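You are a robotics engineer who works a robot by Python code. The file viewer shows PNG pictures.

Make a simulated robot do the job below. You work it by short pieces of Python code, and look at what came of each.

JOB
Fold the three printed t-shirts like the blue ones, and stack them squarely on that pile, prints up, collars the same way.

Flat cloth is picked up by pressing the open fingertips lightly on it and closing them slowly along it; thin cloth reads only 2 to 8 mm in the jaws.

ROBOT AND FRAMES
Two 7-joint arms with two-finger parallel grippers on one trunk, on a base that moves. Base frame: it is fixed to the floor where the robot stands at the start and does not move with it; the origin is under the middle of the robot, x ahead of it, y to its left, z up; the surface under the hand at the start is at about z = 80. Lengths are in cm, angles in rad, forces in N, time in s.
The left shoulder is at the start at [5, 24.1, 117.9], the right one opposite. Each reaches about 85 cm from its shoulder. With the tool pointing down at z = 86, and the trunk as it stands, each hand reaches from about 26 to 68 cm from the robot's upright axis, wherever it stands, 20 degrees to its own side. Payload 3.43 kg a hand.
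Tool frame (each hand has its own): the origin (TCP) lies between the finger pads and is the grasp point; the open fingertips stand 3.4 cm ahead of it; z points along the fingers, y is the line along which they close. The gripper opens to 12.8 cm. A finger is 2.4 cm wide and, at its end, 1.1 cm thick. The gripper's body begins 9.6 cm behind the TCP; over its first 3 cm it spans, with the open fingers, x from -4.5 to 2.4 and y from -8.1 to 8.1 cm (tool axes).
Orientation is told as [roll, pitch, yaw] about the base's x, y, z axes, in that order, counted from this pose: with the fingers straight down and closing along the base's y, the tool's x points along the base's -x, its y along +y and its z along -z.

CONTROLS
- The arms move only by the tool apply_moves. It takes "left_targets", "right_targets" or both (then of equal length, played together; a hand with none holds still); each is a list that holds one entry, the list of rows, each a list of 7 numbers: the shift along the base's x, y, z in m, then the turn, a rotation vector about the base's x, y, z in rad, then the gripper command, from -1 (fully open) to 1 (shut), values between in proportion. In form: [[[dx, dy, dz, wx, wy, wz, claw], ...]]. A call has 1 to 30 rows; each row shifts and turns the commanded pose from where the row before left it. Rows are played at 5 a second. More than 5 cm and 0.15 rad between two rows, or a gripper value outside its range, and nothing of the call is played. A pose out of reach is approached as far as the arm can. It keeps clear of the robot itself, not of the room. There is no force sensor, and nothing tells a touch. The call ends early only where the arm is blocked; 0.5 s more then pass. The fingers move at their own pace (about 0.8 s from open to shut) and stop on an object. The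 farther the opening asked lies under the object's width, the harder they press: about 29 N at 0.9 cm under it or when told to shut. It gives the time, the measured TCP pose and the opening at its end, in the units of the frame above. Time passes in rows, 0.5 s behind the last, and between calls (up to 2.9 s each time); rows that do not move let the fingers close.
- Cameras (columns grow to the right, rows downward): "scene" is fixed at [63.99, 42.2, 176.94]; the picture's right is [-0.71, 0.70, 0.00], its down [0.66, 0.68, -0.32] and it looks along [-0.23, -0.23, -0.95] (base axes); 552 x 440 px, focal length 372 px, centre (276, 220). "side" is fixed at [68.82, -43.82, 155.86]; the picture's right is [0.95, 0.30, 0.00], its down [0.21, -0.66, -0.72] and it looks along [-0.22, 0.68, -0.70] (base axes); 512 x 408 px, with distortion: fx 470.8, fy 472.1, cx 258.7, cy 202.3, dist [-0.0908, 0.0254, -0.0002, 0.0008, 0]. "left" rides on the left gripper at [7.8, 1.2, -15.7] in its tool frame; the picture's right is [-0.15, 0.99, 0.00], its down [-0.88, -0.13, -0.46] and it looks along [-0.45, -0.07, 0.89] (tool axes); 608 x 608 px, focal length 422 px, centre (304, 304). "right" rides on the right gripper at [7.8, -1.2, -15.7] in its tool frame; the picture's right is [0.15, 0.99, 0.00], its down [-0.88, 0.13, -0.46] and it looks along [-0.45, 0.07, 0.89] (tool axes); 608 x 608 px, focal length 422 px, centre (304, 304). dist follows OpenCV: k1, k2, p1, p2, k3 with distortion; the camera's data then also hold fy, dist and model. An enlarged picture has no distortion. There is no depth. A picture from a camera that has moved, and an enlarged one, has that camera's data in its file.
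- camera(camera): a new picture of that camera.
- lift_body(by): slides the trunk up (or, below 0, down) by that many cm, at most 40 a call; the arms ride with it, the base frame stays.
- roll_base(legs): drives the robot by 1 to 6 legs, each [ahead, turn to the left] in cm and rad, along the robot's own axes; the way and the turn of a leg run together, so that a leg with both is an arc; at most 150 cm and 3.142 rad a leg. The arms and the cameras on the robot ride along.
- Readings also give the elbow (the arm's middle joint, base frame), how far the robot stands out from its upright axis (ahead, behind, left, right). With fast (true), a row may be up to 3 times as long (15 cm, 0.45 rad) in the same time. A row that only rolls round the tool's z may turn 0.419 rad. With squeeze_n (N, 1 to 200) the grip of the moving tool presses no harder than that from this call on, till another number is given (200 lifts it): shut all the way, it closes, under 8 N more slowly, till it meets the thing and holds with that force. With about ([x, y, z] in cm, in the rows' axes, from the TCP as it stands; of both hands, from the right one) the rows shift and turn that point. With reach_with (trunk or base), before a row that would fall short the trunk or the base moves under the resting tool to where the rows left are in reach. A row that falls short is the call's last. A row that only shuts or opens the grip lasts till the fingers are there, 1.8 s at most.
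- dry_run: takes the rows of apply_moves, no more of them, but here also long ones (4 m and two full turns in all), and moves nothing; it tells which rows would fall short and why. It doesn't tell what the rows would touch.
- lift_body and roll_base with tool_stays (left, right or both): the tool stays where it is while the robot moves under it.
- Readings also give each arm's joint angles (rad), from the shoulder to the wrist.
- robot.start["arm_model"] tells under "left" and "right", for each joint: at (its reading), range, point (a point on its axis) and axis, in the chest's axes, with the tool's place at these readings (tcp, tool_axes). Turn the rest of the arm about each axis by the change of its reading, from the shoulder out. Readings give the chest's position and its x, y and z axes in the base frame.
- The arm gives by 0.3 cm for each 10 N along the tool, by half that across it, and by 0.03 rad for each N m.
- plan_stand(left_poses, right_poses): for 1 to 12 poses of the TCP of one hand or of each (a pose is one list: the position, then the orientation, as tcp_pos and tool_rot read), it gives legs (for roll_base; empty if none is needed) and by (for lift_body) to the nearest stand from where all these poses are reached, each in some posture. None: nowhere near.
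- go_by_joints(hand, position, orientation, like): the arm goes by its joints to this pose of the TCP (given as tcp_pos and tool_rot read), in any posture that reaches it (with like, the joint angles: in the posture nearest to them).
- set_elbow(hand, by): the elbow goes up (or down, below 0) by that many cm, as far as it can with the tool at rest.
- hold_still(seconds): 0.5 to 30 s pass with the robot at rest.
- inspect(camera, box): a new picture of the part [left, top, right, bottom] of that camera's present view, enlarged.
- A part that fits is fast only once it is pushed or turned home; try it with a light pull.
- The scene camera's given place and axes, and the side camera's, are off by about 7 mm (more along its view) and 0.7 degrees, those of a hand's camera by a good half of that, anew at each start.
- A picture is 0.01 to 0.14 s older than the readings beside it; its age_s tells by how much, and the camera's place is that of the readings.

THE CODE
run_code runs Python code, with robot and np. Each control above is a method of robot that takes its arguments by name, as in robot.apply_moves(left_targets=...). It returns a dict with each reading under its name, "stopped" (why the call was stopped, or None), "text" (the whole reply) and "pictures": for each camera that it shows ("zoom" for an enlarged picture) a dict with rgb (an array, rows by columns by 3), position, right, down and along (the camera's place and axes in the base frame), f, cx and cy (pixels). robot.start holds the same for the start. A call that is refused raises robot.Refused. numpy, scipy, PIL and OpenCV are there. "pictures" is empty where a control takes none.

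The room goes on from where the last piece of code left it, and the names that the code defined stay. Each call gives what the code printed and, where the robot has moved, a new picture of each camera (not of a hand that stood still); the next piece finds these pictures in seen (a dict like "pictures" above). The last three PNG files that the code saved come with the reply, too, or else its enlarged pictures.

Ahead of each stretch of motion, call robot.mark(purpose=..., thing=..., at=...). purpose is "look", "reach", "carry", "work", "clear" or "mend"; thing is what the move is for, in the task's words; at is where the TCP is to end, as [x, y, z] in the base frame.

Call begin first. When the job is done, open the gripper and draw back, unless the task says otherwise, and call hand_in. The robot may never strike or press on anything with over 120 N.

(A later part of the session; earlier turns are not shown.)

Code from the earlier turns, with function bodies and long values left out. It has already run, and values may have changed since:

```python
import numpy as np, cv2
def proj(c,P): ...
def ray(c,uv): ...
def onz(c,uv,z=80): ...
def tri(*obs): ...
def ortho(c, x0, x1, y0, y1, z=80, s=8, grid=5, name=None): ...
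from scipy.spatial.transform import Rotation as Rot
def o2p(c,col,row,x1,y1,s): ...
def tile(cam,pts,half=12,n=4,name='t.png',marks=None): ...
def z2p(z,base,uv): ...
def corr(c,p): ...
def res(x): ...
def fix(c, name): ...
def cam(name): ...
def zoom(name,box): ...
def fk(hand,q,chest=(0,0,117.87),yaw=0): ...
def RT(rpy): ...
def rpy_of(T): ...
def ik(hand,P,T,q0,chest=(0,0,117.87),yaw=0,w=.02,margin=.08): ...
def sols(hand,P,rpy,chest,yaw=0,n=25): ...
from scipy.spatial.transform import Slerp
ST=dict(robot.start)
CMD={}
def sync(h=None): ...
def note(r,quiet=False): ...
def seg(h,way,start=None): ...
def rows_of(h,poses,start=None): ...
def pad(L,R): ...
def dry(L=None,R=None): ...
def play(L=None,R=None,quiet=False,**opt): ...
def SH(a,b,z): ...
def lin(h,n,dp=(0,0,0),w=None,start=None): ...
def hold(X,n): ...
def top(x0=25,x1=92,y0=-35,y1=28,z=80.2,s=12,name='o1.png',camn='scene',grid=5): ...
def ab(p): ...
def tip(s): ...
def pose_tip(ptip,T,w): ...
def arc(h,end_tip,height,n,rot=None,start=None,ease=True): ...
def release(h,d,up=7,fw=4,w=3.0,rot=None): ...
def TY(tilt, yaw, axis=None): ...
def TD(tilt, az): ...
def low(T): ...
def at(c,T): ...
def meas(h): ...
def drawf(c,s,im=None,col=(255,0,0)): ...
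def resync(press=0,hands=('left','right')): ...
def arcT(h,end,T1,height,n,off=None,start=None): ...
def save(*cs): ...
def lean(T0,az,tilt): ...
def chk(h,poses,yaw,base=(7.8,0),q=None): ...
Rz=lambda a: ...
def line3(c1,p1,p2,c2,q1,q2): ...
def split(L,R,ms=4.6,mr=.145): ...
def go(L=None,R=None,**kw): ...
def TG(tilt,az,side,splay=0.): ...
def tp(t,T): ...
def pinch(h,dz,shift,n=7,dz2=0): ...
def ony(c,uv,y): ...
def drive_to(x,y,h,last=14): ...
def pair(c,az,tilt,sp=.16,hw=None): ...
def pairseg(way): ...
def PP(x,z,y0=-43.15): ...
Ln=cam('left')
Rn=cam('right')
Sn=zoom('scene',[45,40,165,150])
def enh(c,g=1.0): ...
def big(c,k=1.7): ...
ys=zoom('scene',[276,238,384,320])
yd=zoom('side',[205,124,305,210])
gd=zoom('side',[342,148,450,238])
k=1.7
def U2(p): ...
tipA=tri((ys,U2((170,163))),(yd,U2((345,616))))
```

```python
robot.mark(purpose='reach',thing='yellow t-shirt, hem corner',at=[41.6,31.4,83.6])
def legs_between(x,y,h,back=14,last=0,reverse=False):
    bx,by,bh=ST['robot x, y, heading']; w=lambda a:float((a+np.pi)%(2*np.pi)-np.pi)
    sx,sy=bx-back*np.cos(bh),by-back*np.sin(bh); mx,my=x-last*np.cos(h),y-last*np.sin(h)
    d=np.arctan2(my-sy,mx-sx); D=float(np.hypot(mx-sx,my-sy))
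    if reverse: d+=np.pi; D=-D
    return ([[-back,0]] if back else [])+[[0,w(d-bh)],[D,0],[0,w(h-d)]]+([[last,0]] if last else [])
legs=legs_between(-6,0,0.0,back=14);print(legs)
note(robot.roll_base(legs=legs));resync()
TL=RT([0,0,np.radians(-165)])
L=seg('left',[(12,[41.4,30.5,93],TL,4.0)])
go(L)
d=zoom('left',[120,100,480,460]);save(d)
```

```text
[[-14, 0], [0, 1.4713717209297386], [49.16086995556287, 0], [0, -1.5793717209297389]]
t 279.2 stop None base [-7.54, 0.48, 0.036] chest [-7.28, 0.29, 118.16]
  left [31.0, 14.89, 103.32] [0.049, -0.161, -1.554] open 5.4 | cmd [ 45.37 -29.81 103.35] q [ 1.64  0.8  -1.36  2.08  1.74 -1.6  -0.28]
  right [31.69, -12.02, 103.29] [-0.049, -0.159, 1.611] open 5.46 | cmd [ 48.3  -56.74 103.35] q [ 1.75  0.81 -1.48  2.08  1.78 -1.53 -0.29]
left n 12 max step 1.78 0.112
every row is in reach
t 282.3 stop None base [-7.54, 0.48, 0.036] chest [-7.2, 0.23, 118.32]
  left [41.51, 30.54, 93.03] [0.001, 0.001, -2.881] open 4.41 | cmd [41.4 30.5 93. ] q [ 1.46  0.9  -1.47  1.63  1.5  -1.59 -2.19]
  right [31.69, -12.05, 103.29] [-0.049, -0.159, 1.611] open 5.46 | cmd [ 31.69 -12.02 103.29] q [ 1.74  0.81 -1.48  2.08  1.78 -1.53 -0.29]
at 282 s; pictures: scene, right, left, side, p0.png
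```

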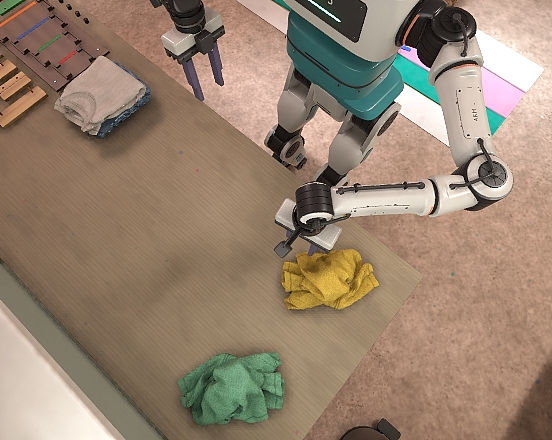

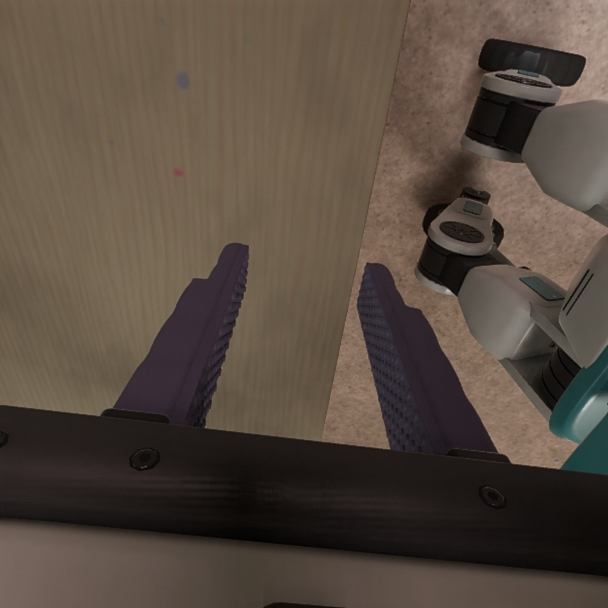

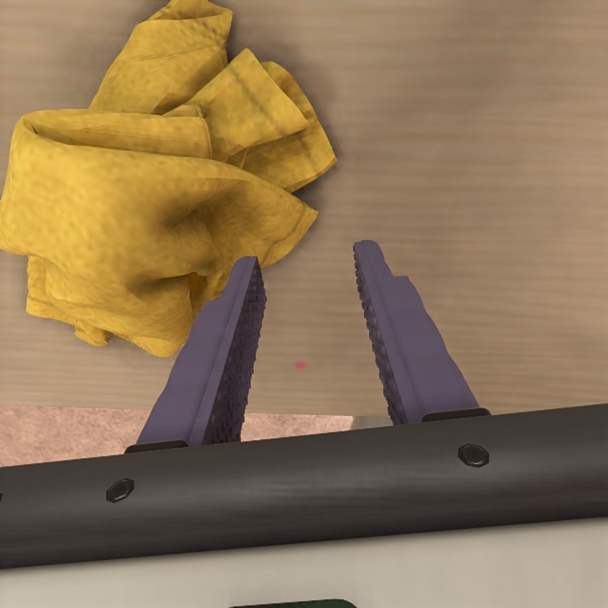

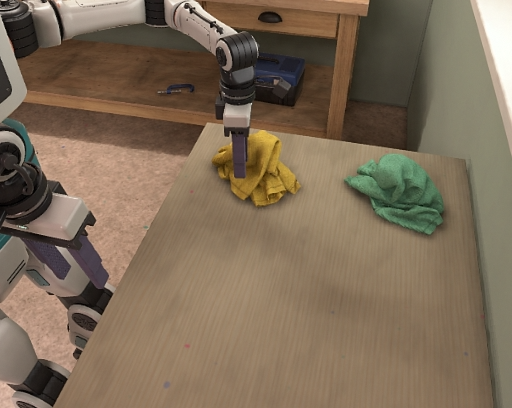

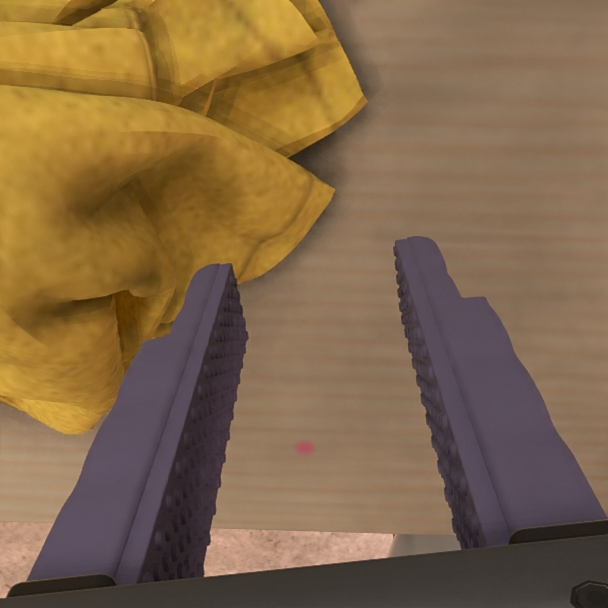

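```python
print(CMD)
print({k:v for k,v in ST.items() if k not in('pictures','text')})
cs=cam('scene'); cd=cam('side'); cl=cam('left')
save(big(cs),big(cd),big(cl))
```

```text
{'left': {'p': array([41.4, 30.5, 93. ]), 'T': array([[ 0.97,  0.26, -0.  ],
       [ 0.26, -0.97, -0.  ],
       [-0.  ,  0.  , -1.  ]]), 'w': np.float64(4.0)}, 'right': {'p': array([ 31.69, -12.02, 103.29]), 'T': array([[ 0.04, -1.  ,  0.04],
       [-0.99, -0.03,  0.16],
       [-0.16, -0.05, -0.99]]), 'w': np.float64(5.5)}}
{'stopped': None, 'time': 282.3, 'left_tcp_pos': [41.51, 30.54, 93.03], 'left_tool_rot': [0.001, 0.001, -2.881], 'left_opening': 4.41, 'left_joint angles': [1.457, 0.899, -1.466, 1.627, 1.503, -1.592, -2.189], 'left_elbow': [16.98, 48.37, 115.93], 'right_tcp_pos': [31.69, -12.05, 103.29], 'right_tool_rot': [-0.049, -0.159, 1.611], 'right_opening': 5.46, 'right_joint angles': [1.745, 0.813, -1.484, 2.084, 1.782, -1.531, -0.286], 'right_elbow': [21.32, -43.94, 122.5], 'trunk travel left (down, up)': [-35.3, 4.8], 'robot x, y, heading': [-7.54, 0.48, 0.036], 'stands out': [59.4, 28.0, 53.6, 51.4], 'chest position': [-7.2, 0.23, 118.32], 'chest axes': [[0.9995, 0.031, 0.0], [-0.031, 0.9995, 0.0], [0.0, 0.0, 1.0]], 'arm_model': {'left': {'at': [-0.52744, 2.28149, 0.69028, 2.13454, 2.10783, -1.29015, 0.90652], 'range': [[-1.15192, 2.96706], [-0.40143, 2.56563], [-2.56563, 2.56563], [0.03491, 2.51327], [-2.86234, 2.86234], [-2.00713, 2.00713], [-3.00197, 3.00197]], 'point': [[5.0, 17.68, 0.0], [5.0, 24.12, 0.0], [8.05, 31.16, 5.24], [17.0, 46.78, 17.53], [24.22, 40.36, 15.86], [36.32, 24.93, 10.21], [36.32, 24.93, 4.71]], 'axis': [[0.0, -1.0, 0.0], [0.8641, 0.0, -0.5034], [-0.3284, -0.7579, -0.5637], [0.2561, 0.503, -0.8255], [-0.593, 0.7561, 0.2768], [-0.7869, -0.6171, -0.0003],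 [-0.0005, 0.0, 1.0]], 'slides': [False, False, False, False, False, False, False], 'tcp': [36.33, 24.93, -13.39], 'tool_axes': [[-1.0, -0.0007, -0.0005], [-0.0007, 1.0, 0.0], [0.0005, 0.0, -1.0]]}, 'right': {'at': [1.67115, 0.50108, -1.40185, 1.77203, -1.43972, 1.76488, -1.8504], 'range': [[-1.15192, 2.96706], [-0.40143, 2.56563], [-2.56563, 2.56563], [0.03491, 2.51327], [-2.86234, 2.86234], [-2.00713, 2.00713], [-3.00197, 3.00197]], 'point': [[5.0, -17.67, 0.0], [5.0, -24.11, 0.0], [13.12, -28.58, 0.82], [32.96, -37.28, 3.15], [37.45, -28.82, 5.26], [42.97, -9.58, 9.2], [42.98, -9.58, 3.7]], 'axis': [[0.0, -1.0, 0.0], [0.1002, 0.0, -0.995], [0.8726, -0.4804, 0.0879], [-0.1791, -0.1475, 0.9727], [0.2707, 0.9431, 0.1928], [-0.9611, 0.276, -0.0007], [0.0007, -0.0002, -1.0]], 'slides': [False, False, False, False, False, False, False], 'tcp': [42.99, -9.58, -14.4], 'tool_axes': [[-1.0, 0.0, -0.0007], [0.0, 1.0, -0.0002], [0.0007, -0.0002, -1.0]]}}, "right joints allow a turn about the tool's z of": [3.316, -2.618], "left joints allow a turn about the tool's z of": [0.698, -5.061], 'left hand out of reach, approached as far as the arm can': 'row 8 (row 8: joint 7 at its end (1 is at the shoulder); short by 0.3 cm and 0.0 rad)'}
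at 282 s; pictures: p0.png, p1.png, p2.png
```

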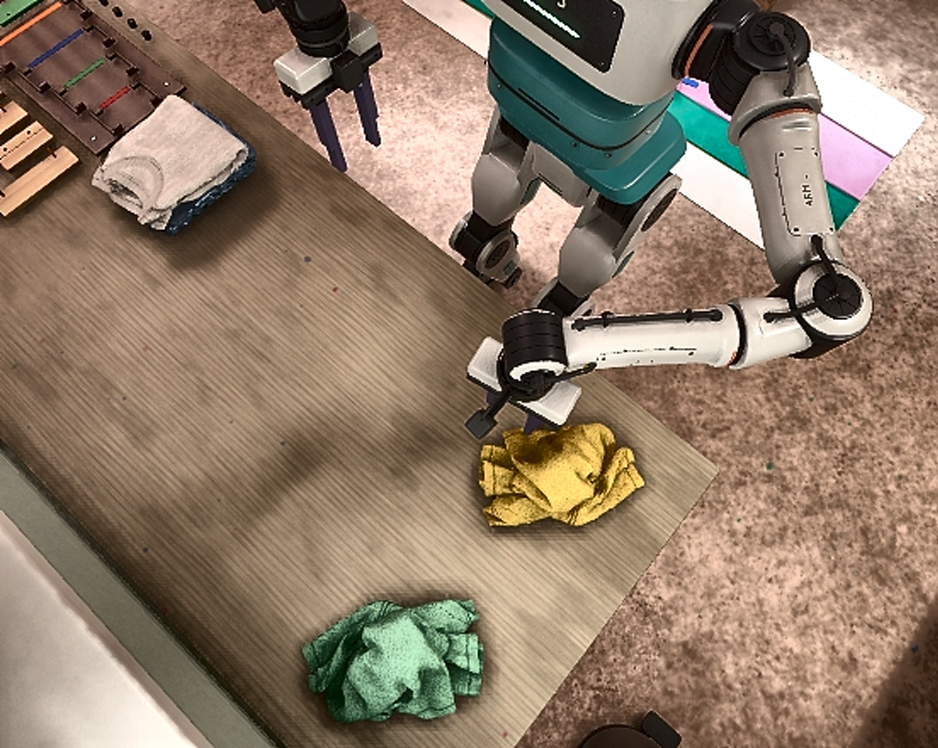

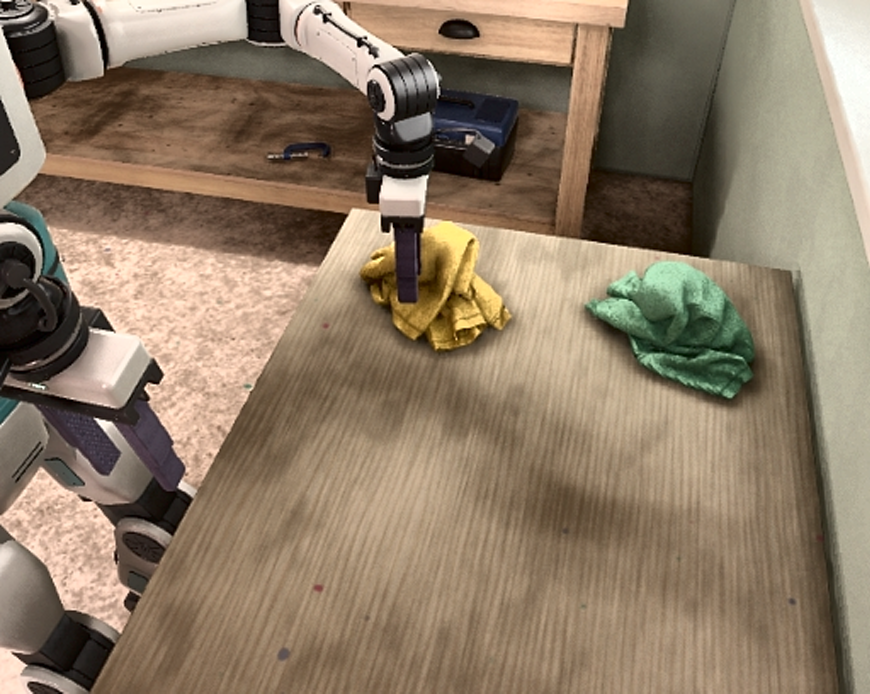

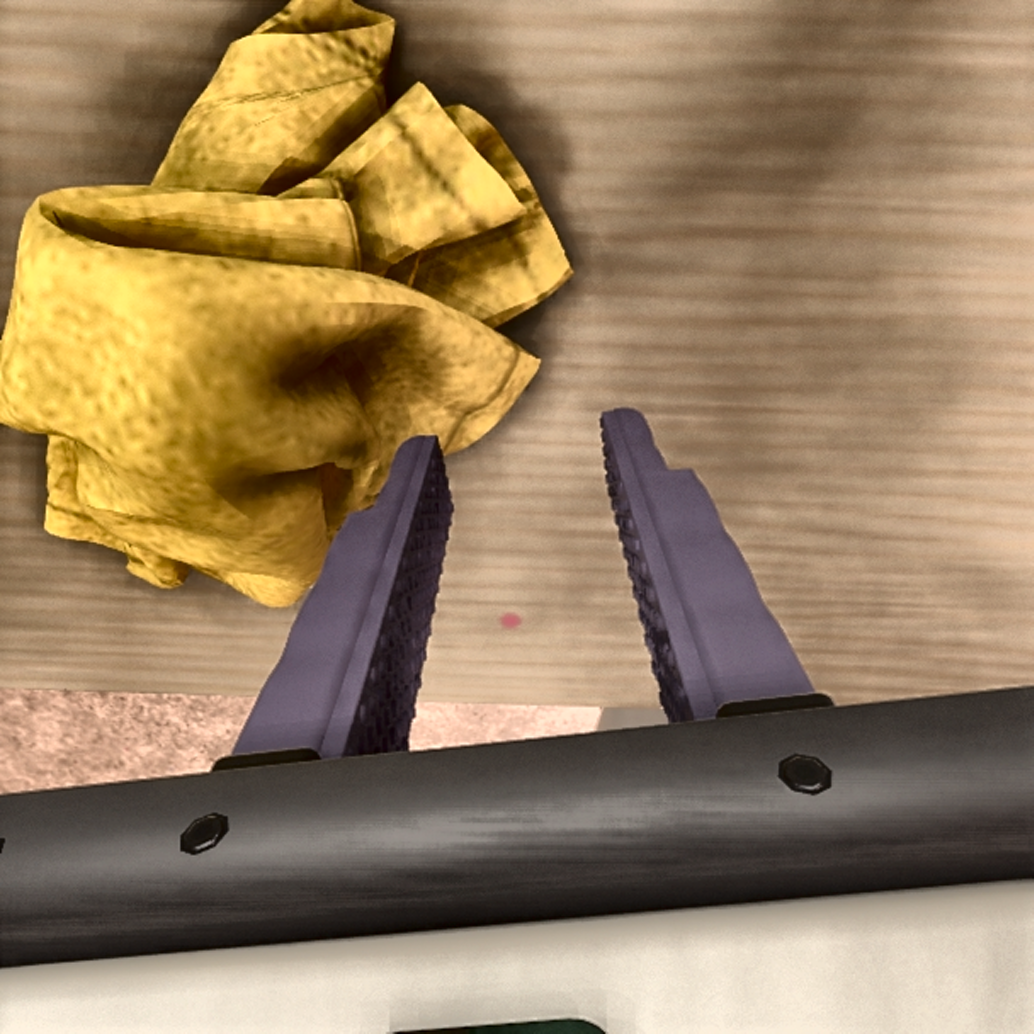

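```python
T=CMD['left']['T']
s=dict(p=tp([41.5,31.3,80.2],T),T=T,w=4.2)
im=drawf(cl,s)
cv2.circle(im,tuple(proj(cl,[[42.0,30.0,80.7]])[0].round().astype(int)),2,(0,0,255),-1)
crop=cv2.resize(im[100:330,170:400],None,fx=4,fy=4,interpolation=cv2.INTER_CUBIC)
z1=zoom('side',[215,150,315,220]); z2=zoom('left',[170,100,400,330])
save(crop,z1,z2)
```

```text
at 282 s; pictures: p0.png, p1.png, p2.png
```

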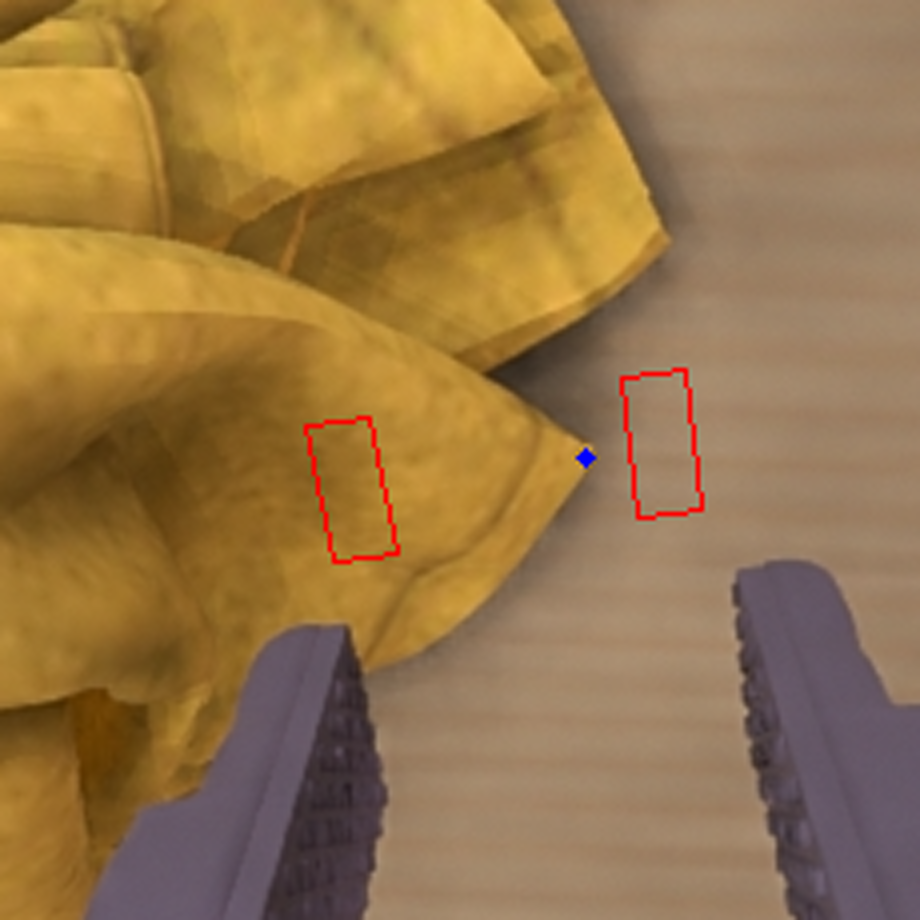

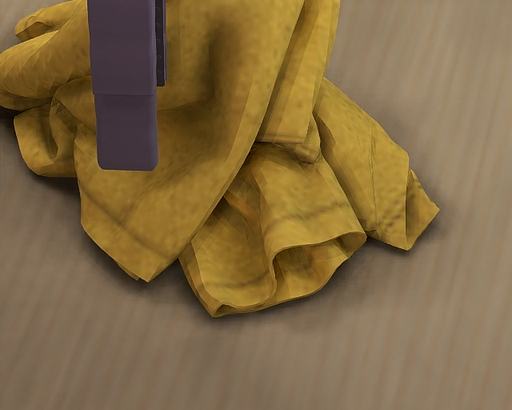

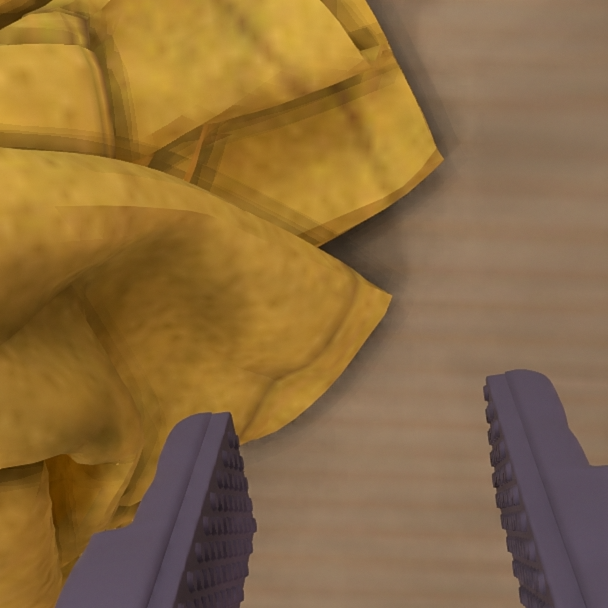

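```python
resync(hands=('left',))
T=RT([0,0,np.radians(-165)])
robot.mark(purpose='reach',thing='hem corner of the yellow t-shirt',at=[41.3,31.0,83.6])
L=seg('left',[(4,tp([41.3,30.9,82.5],T),T,3.4),(3,tp([41.3,30.95,80.35],T),T,3.4)])
r=go(L)
print(tip(meas('left')))
c=cam('left'); save(big(c),zoom('side',[215,150,315,220]))
```

```text
left n 7 max step 2.28 0.0
every row is in reach
t 283.9 stop None base [-7.54, 0.48, 0.036] chest [-7.28, 0.15, 117.97]
  left [41.18, 30.94, 84.03] [-0.003, -0.001, -2.88] open 3.41 | cmd [41.3  30.95 83.75] q [ 1.33  0.88 -1.55  1.57  1.41 -1.4  -2.21]
  right [31.65, -12.06, 103.31] [-0.049, -0.159, 1.611] open 5.46 | cmd [ 31.69 -12.02 103.29] q [ 1.75  0.81 -1.48  2.08  1.79 -1.53 -0.29]
[41.17 30.95 80.63]
at 284 s; pictures: scene, left, side, p0.png, p1.png
```

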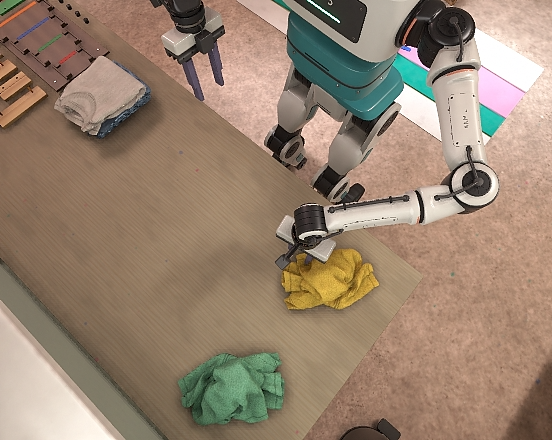

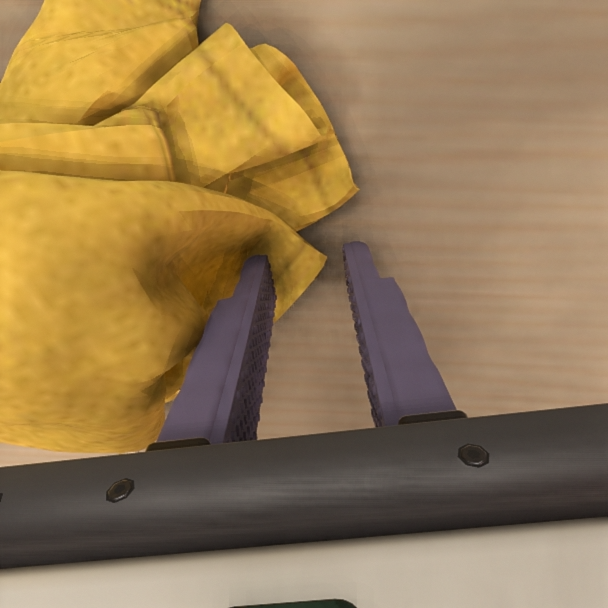

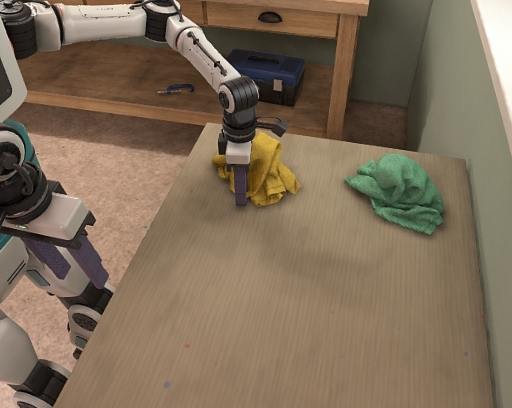

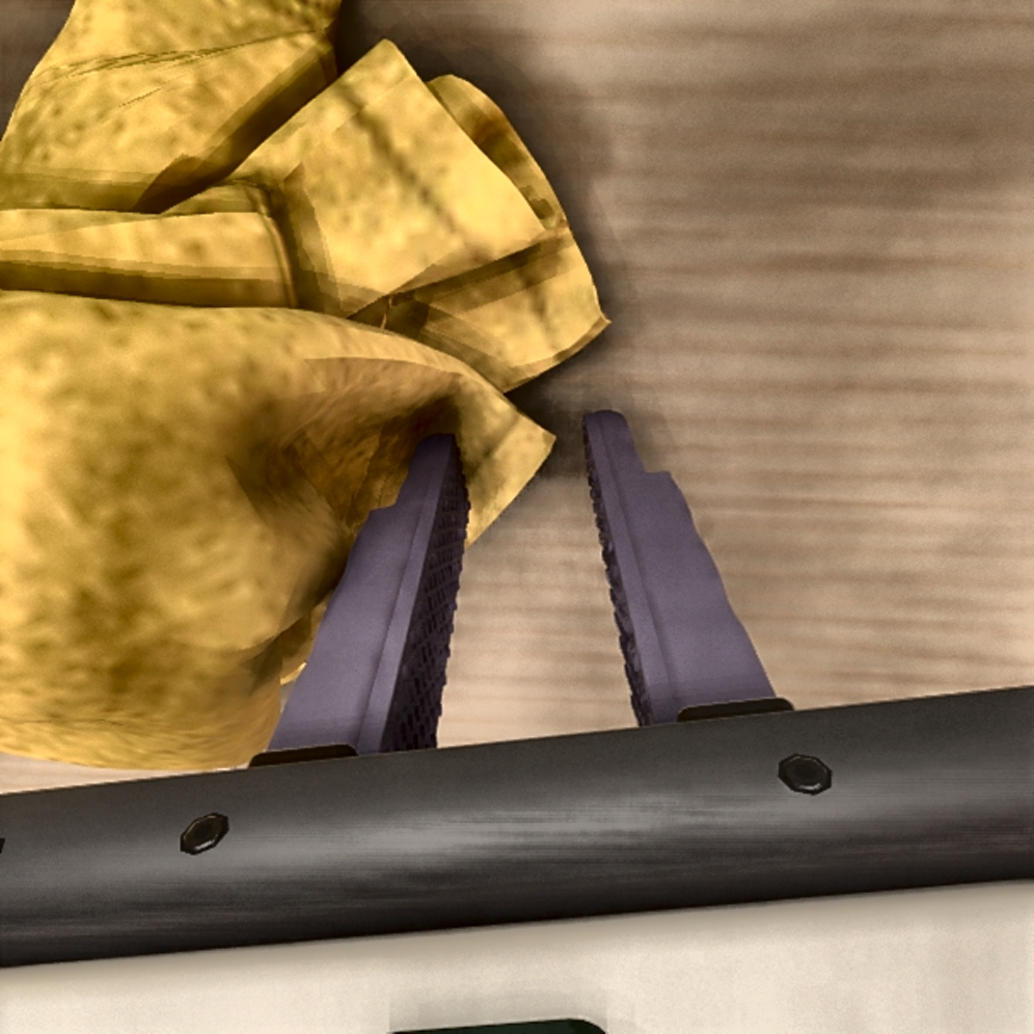

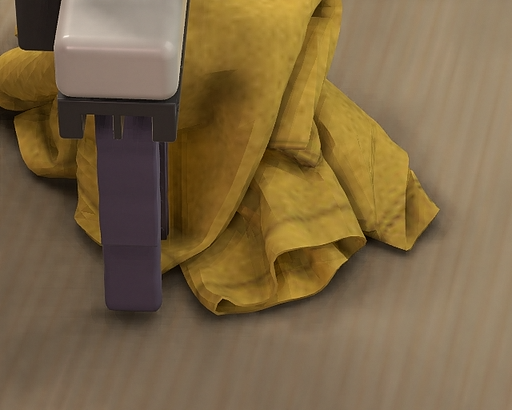

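```python
resync(hands=('left',))
u=np.array([np.cos(np.radians(105)),np.sin(np.radians(105)),0])
L=pinch('left',-.5,u*1.2,n=6)
r=go(L)
print(tip(meas('left')))
c=cam('left'); save(big(c),zoom('side',[215,150,315,220]))
```

```text
left n 10 max step 0.25 0.0
every row is in reach
t 286.0 stop None base [-7.54, 0.48, 0.036] chest [-7.3, 0.1, 117.96]
  left [40.93, 31.81, 83.78] [0.004, 0.01, -2.877] open 0.27 | cmd [40.87 32.1  83.53] q [ 1.32  0.91 -1.55  1.58  1.41 -1.39 -2.22]
  right [31.67, -12.13, 103.31] [-0.049, -0.159, 1.611] open 5.46 | cmd [ 31.69 -12.02 103.29] q [ 1.75  0.81 -1.48  2.08  1.79 -1.53 -0.29]
[40.97 31.81 80.38]
at 286 s; pictures: scene, left, side, p0.png, p1.png
```

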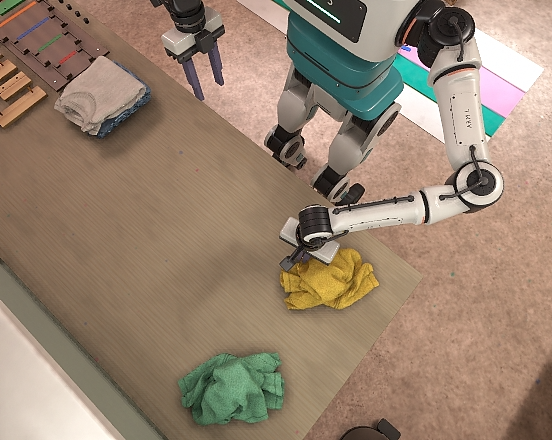

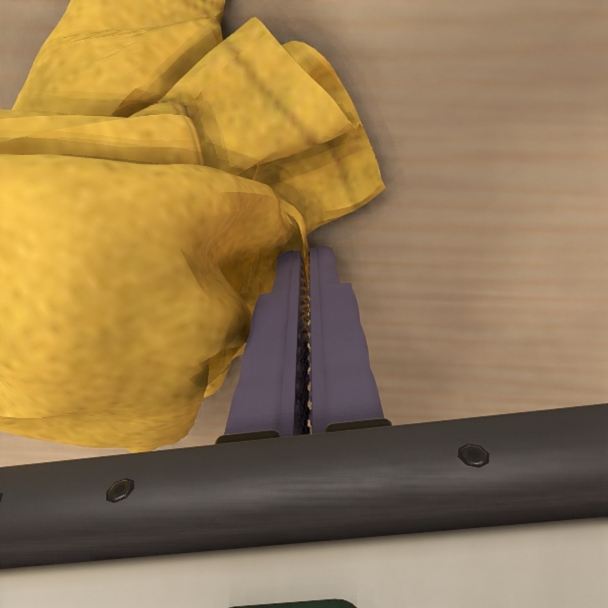

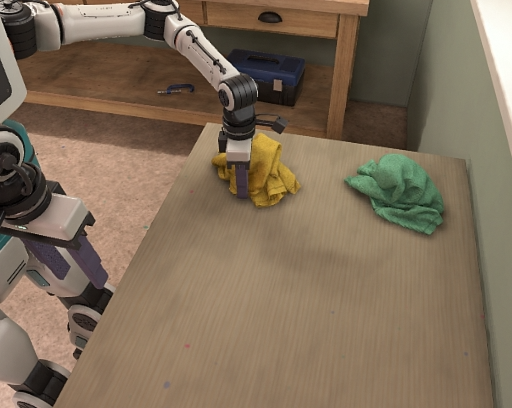

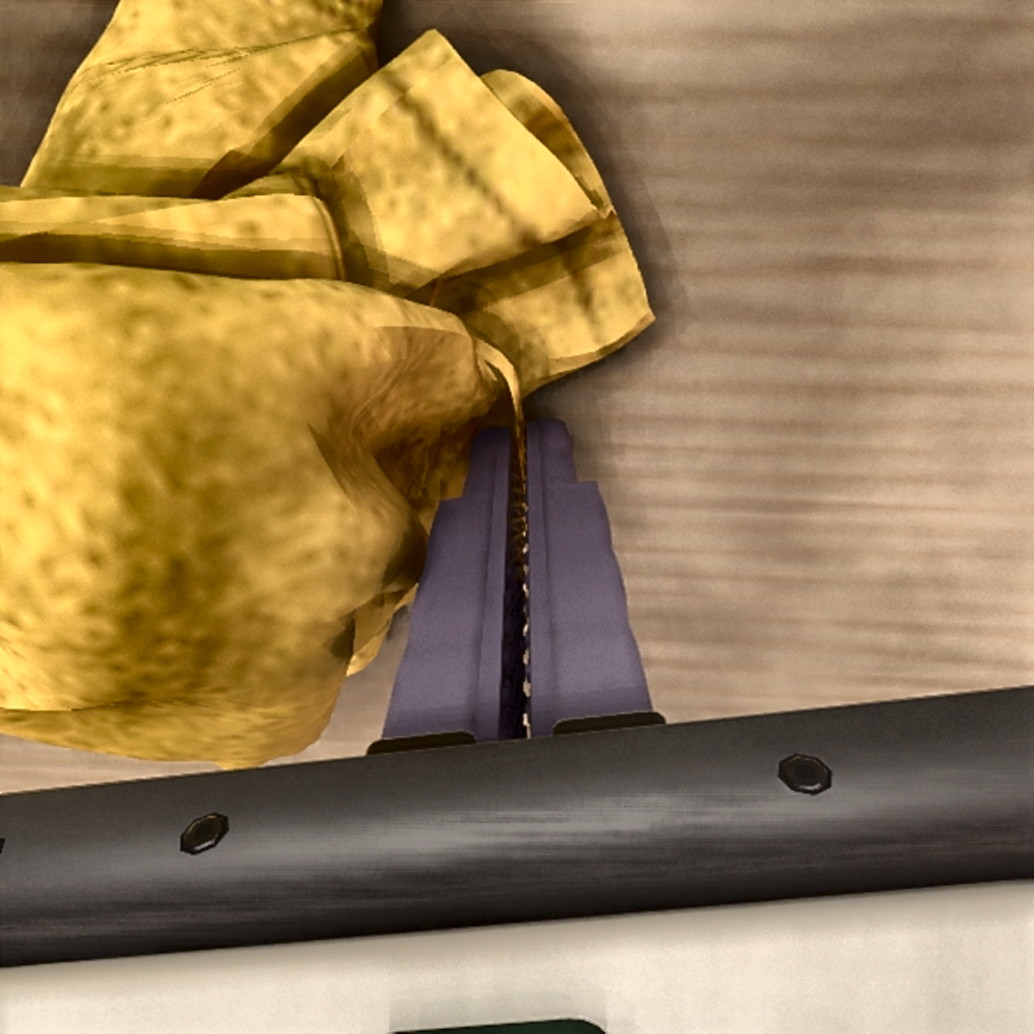

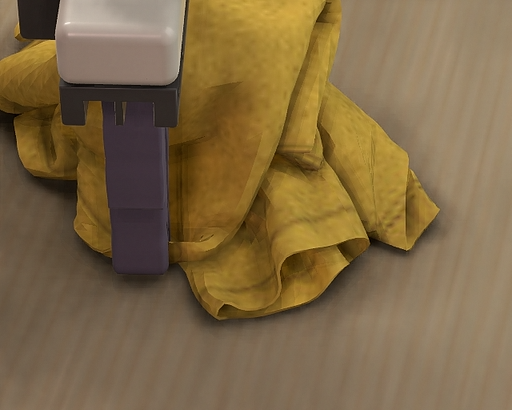

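```python
resync(hands=('left',)); CMD['left']['w']=0
T0=CMD['left']['T']; T1=TG(.15,0,1,.45)
Tm=Slerp([0,1],Rot.from_matrix([T0,T1]))([.15,.55]).as_matrix()
L=seg('left',[(4,tp([41,32,92],Tm[0]),Tm[0],0),(6,tp([42,26,117],Tm[1]),Tm[1],0),(8,tp([43,10,137],T1),T1,0)])
print(dry(*split(L,None)))
Tr=TG(0,0,-1,1.35)
for p in ([43,-8,105],[43,5,105]):
    print(robot.plan_stand(right_poses=[list(tp(p,Tr))+list(rpy_of(Tr))]).get('text'))
```

```text
left n 20 max step 4.36 0.09
every row is in reach
True
legs: []
by: 0.0
legs: []
by: 0.0
at 286 s; pictures: scene, side
```

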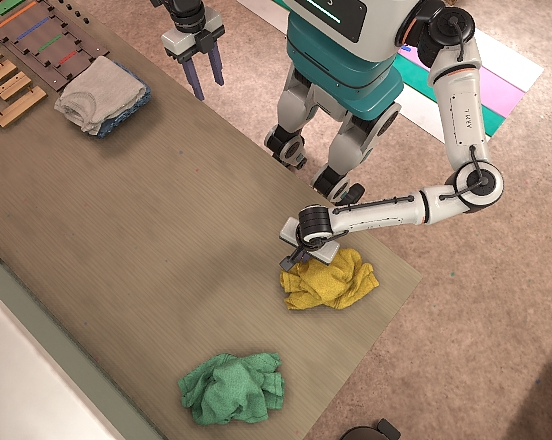

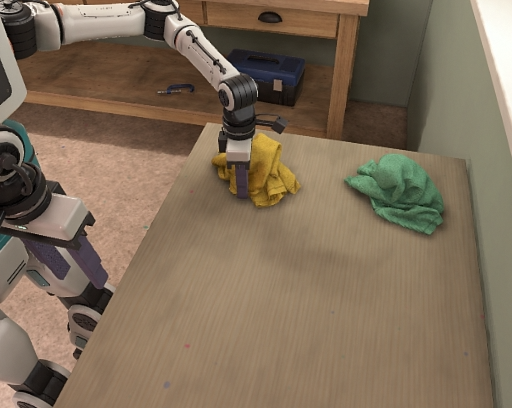

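```python
Tr=TG(.1,0,-1,1.15)
R=seg('right',[(6,None,None,None),(12,tp([41,-13,106],Tr),Tr,5.0)])
robot.mark(purpose='work',thing='yellow t-shirt (lift it open by a hem corner)',at=list(L[-1]['p'].round(1)))
r=go(L,R)
cs=cam('scene'); cd=cam('side'); cr=cam('right')
save(big(cs),big(cd),big(cr))
```

```text
left n 20 max step 4.36 0.09
right n 20 max step 1.48 0.083
every row is in reach
t 290.9 stop None base [-7.54, 0.48, 0.036] chest [-7.23, 0.17, 118.0]
  left [42.48, 11.7, 139.36] [0.163, -0.456, -1.65] open 0.27 | cmd [ 42.54  11.48 140.03] q [ 2.32  0.19 -1.43  0.52  2.15 -1.98 -0.96]
  right [40.93, -16.12, 107.37] [-0.239, -1.135, 1.791] open 5.04 | cmd [ 40.86 -16.1  107.38] q [ 1.28  1.16 -1.23  1.68  2.5  -1.1  -1.34]
at 291 s; pictures: scene, right, left, side, p0.png, p1.png, p2.png
```

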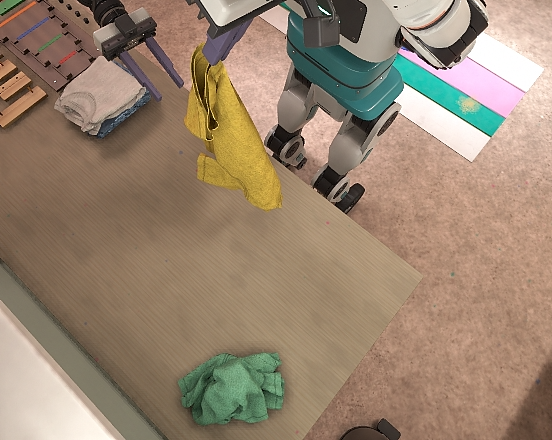

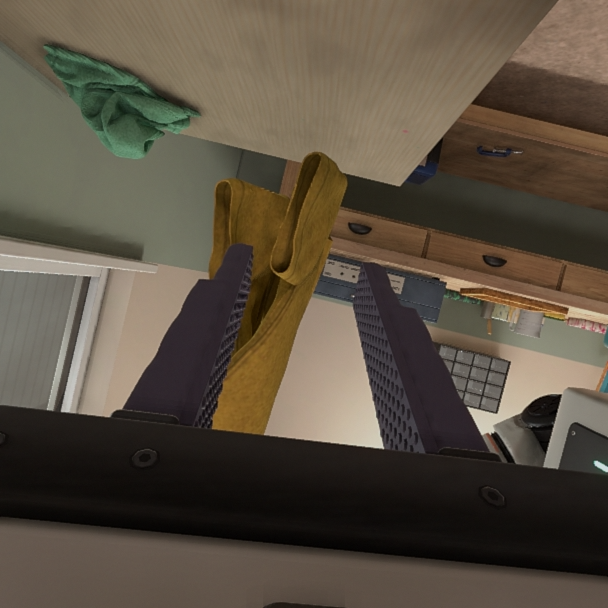

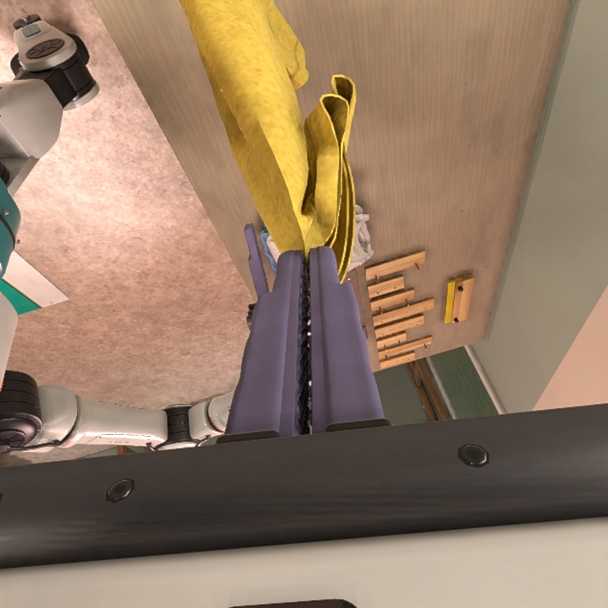

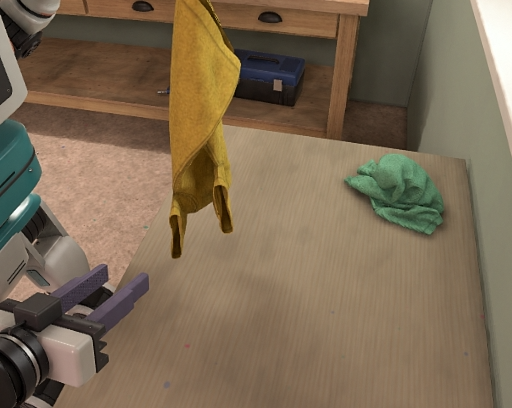

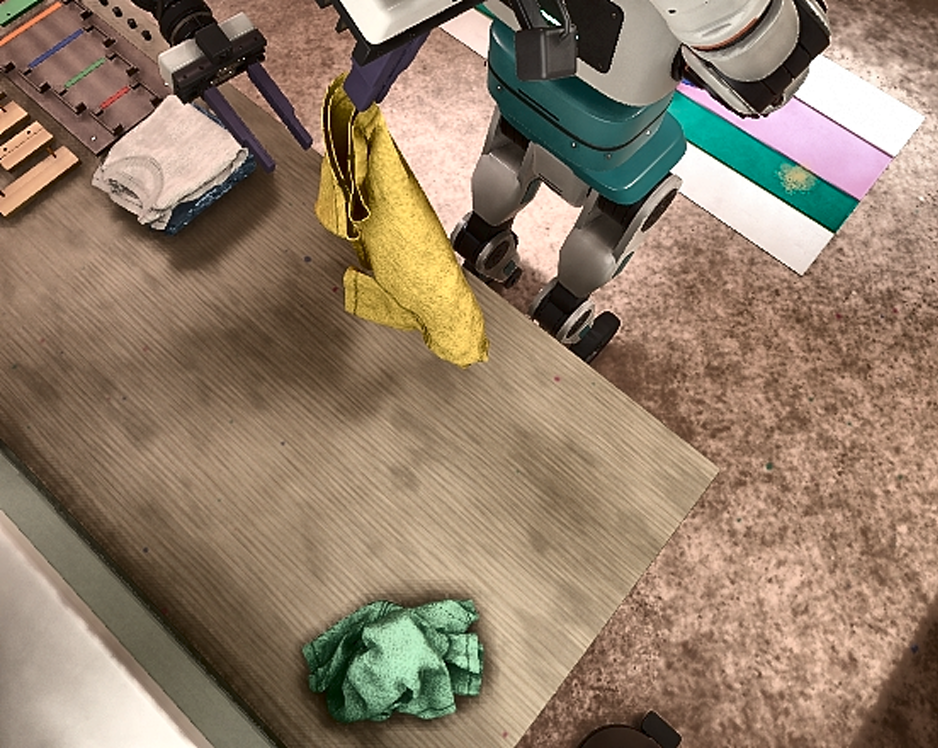

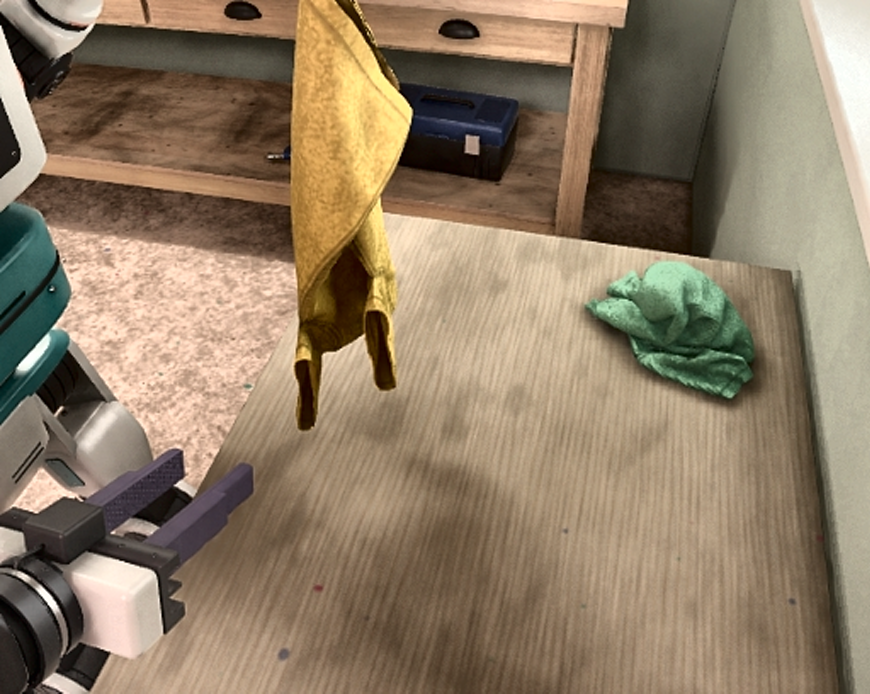

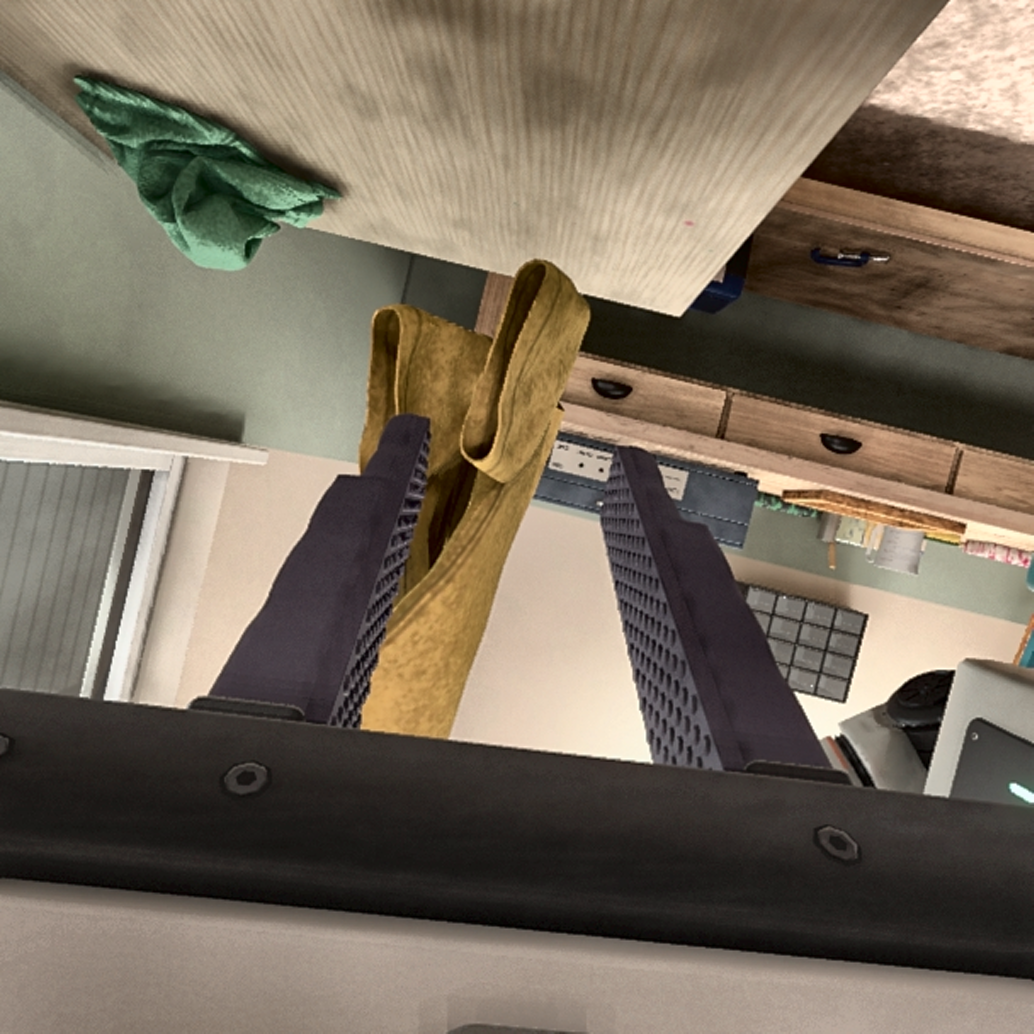

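```python
zs=zoom('scene',[160,30,310,220]); zd=zoom('side',[130,0,290,140]); zl=zoom('left',[200,40,420,300])
save(zs,zd,zl)
```

```text
at 294 s; pictures: p0.png, p1.png, p2.png
```

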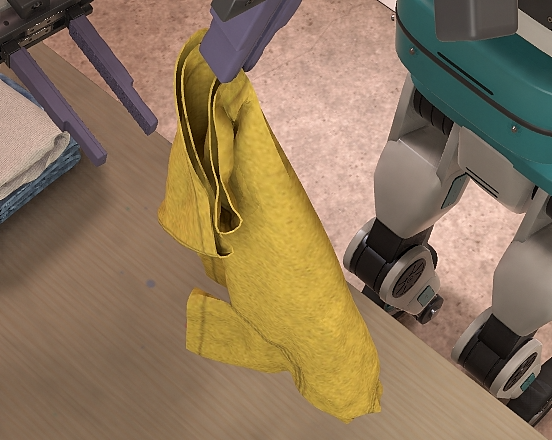

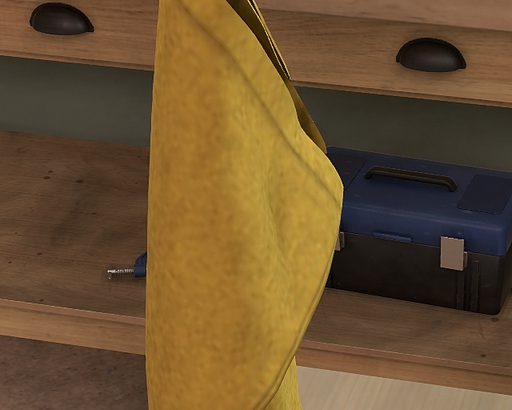

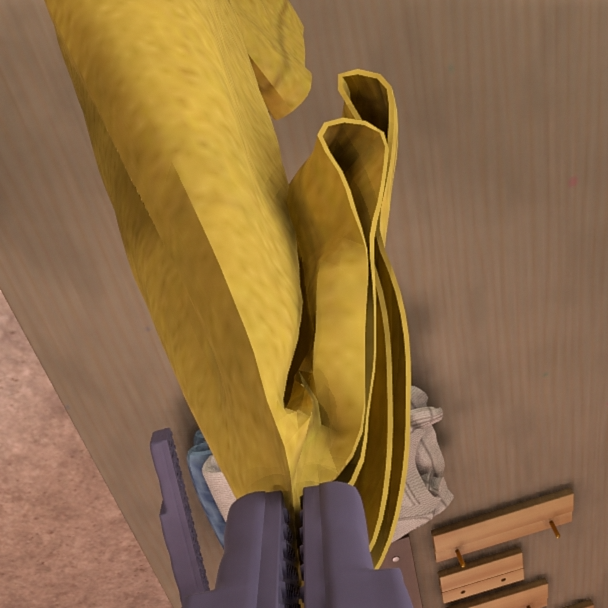

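```python
print(tri((zd,(343,190)),(zs,(228,256))))
print(tri((zl,(365,72)),(zs,(228,256))))
print(tri((zl,(365,72)),(zd,(343,190))))
print('loop1',tri((zl,(350,122)),(zs,(232,230))))
print(tip(meas('left')))
zs2=zoom('scene',[175,35,255,160]); zd2=zoom('side',[160,0,260,110]); zr=zoom('right',[190,140,380,440])
zr['rgb']=zr['rgb']
save(big(zs2),big(zd2),big(zr,1.5))
```

```text
(array([ 48.01,  13.15, 124.01]), [0.2, 0.2])
(array([ 47.79,  13.13, 123.96]), [0.06, 0.06])
(array([ 47.97,  13.22, 123.87]), [0.19, 0.19])
loop1 (array([ 46.88,  12.95, 125.96]), [0.1, 0.1])
[ 42.91  10.18 136.35]
at 296 s; pictures: p0.png, p1.png, p2.png
```

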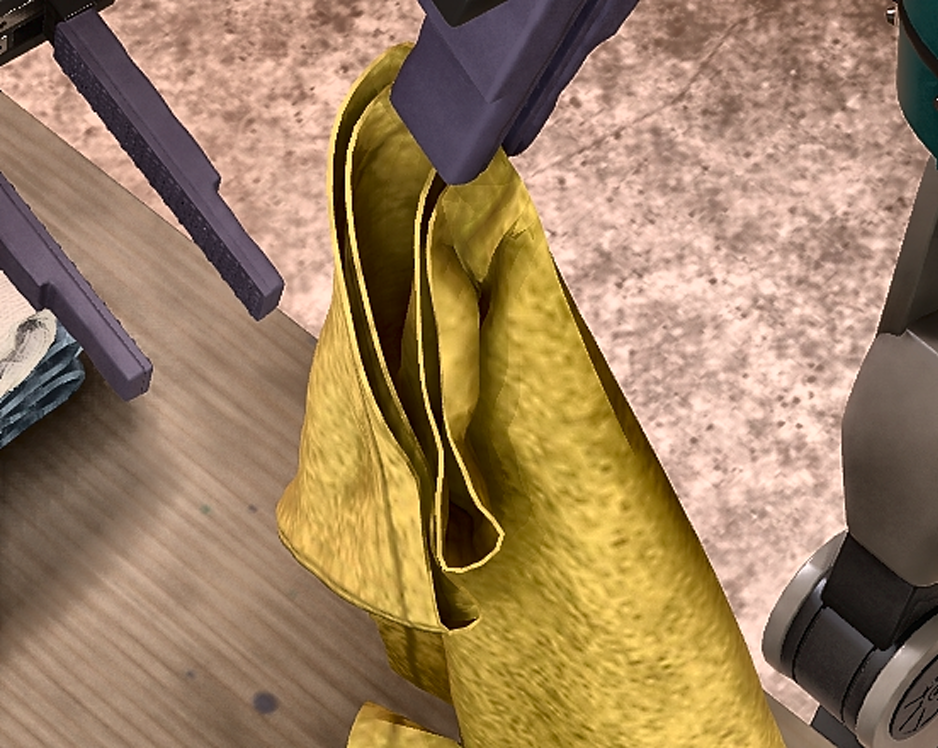

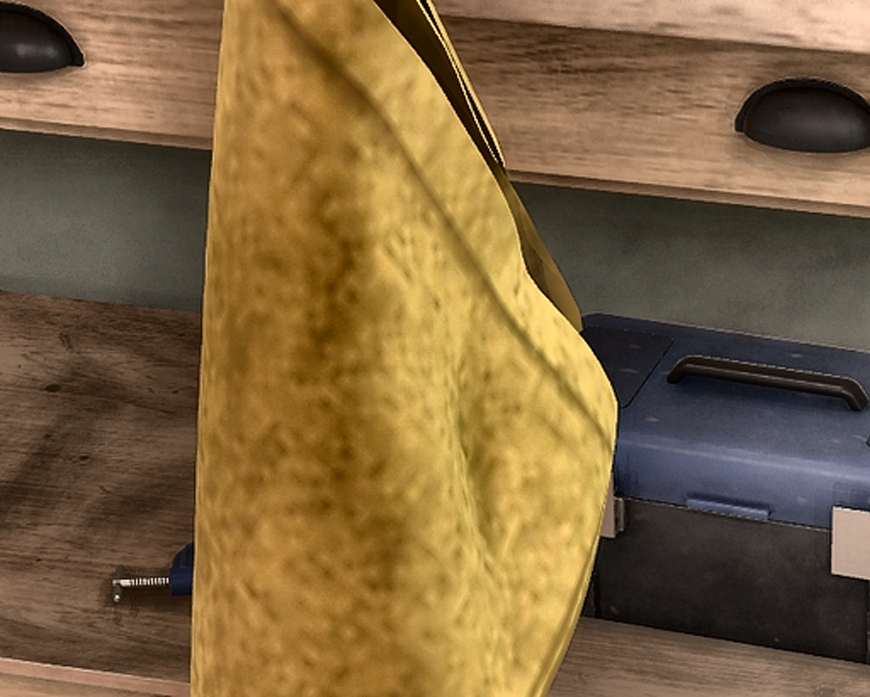

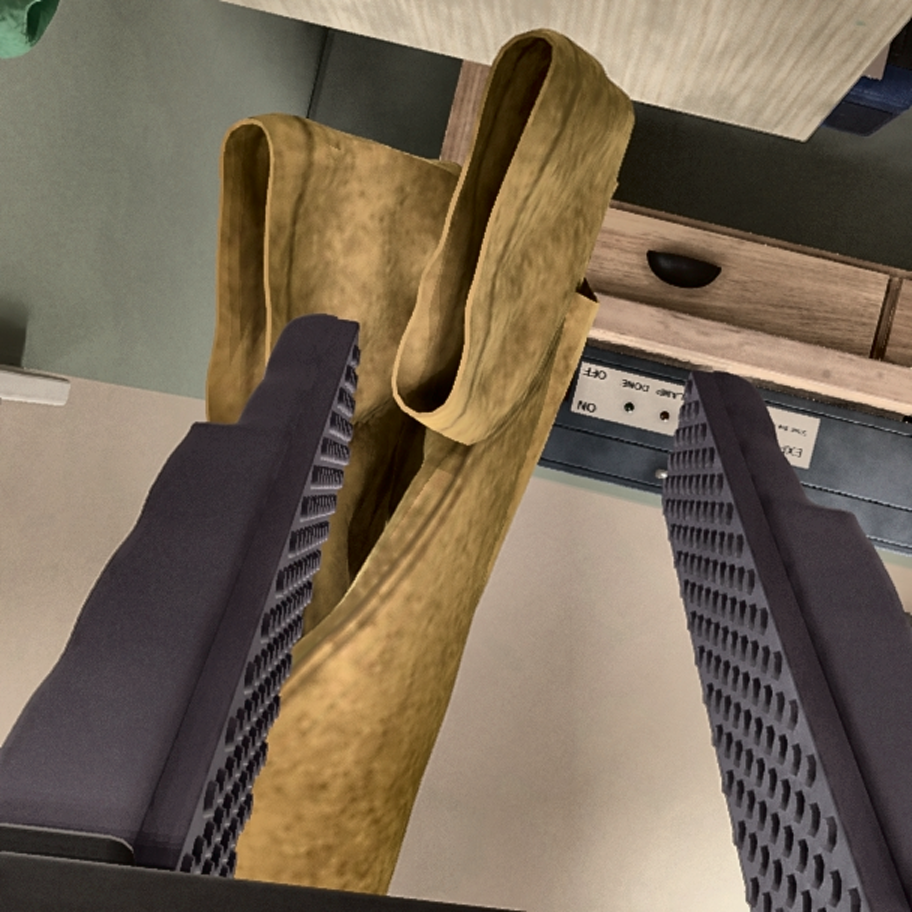

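```python
z1=zoom('scene',[190,130,300,220]); z2=zoom('side',[140,110,270,270]); z3=zoom('left',[130,0,400,200])
save(big(z1),big(z2),big(z3,1.5))
```

```text
at 296 s; pictures: p0.png, p1.png, p2.png
```

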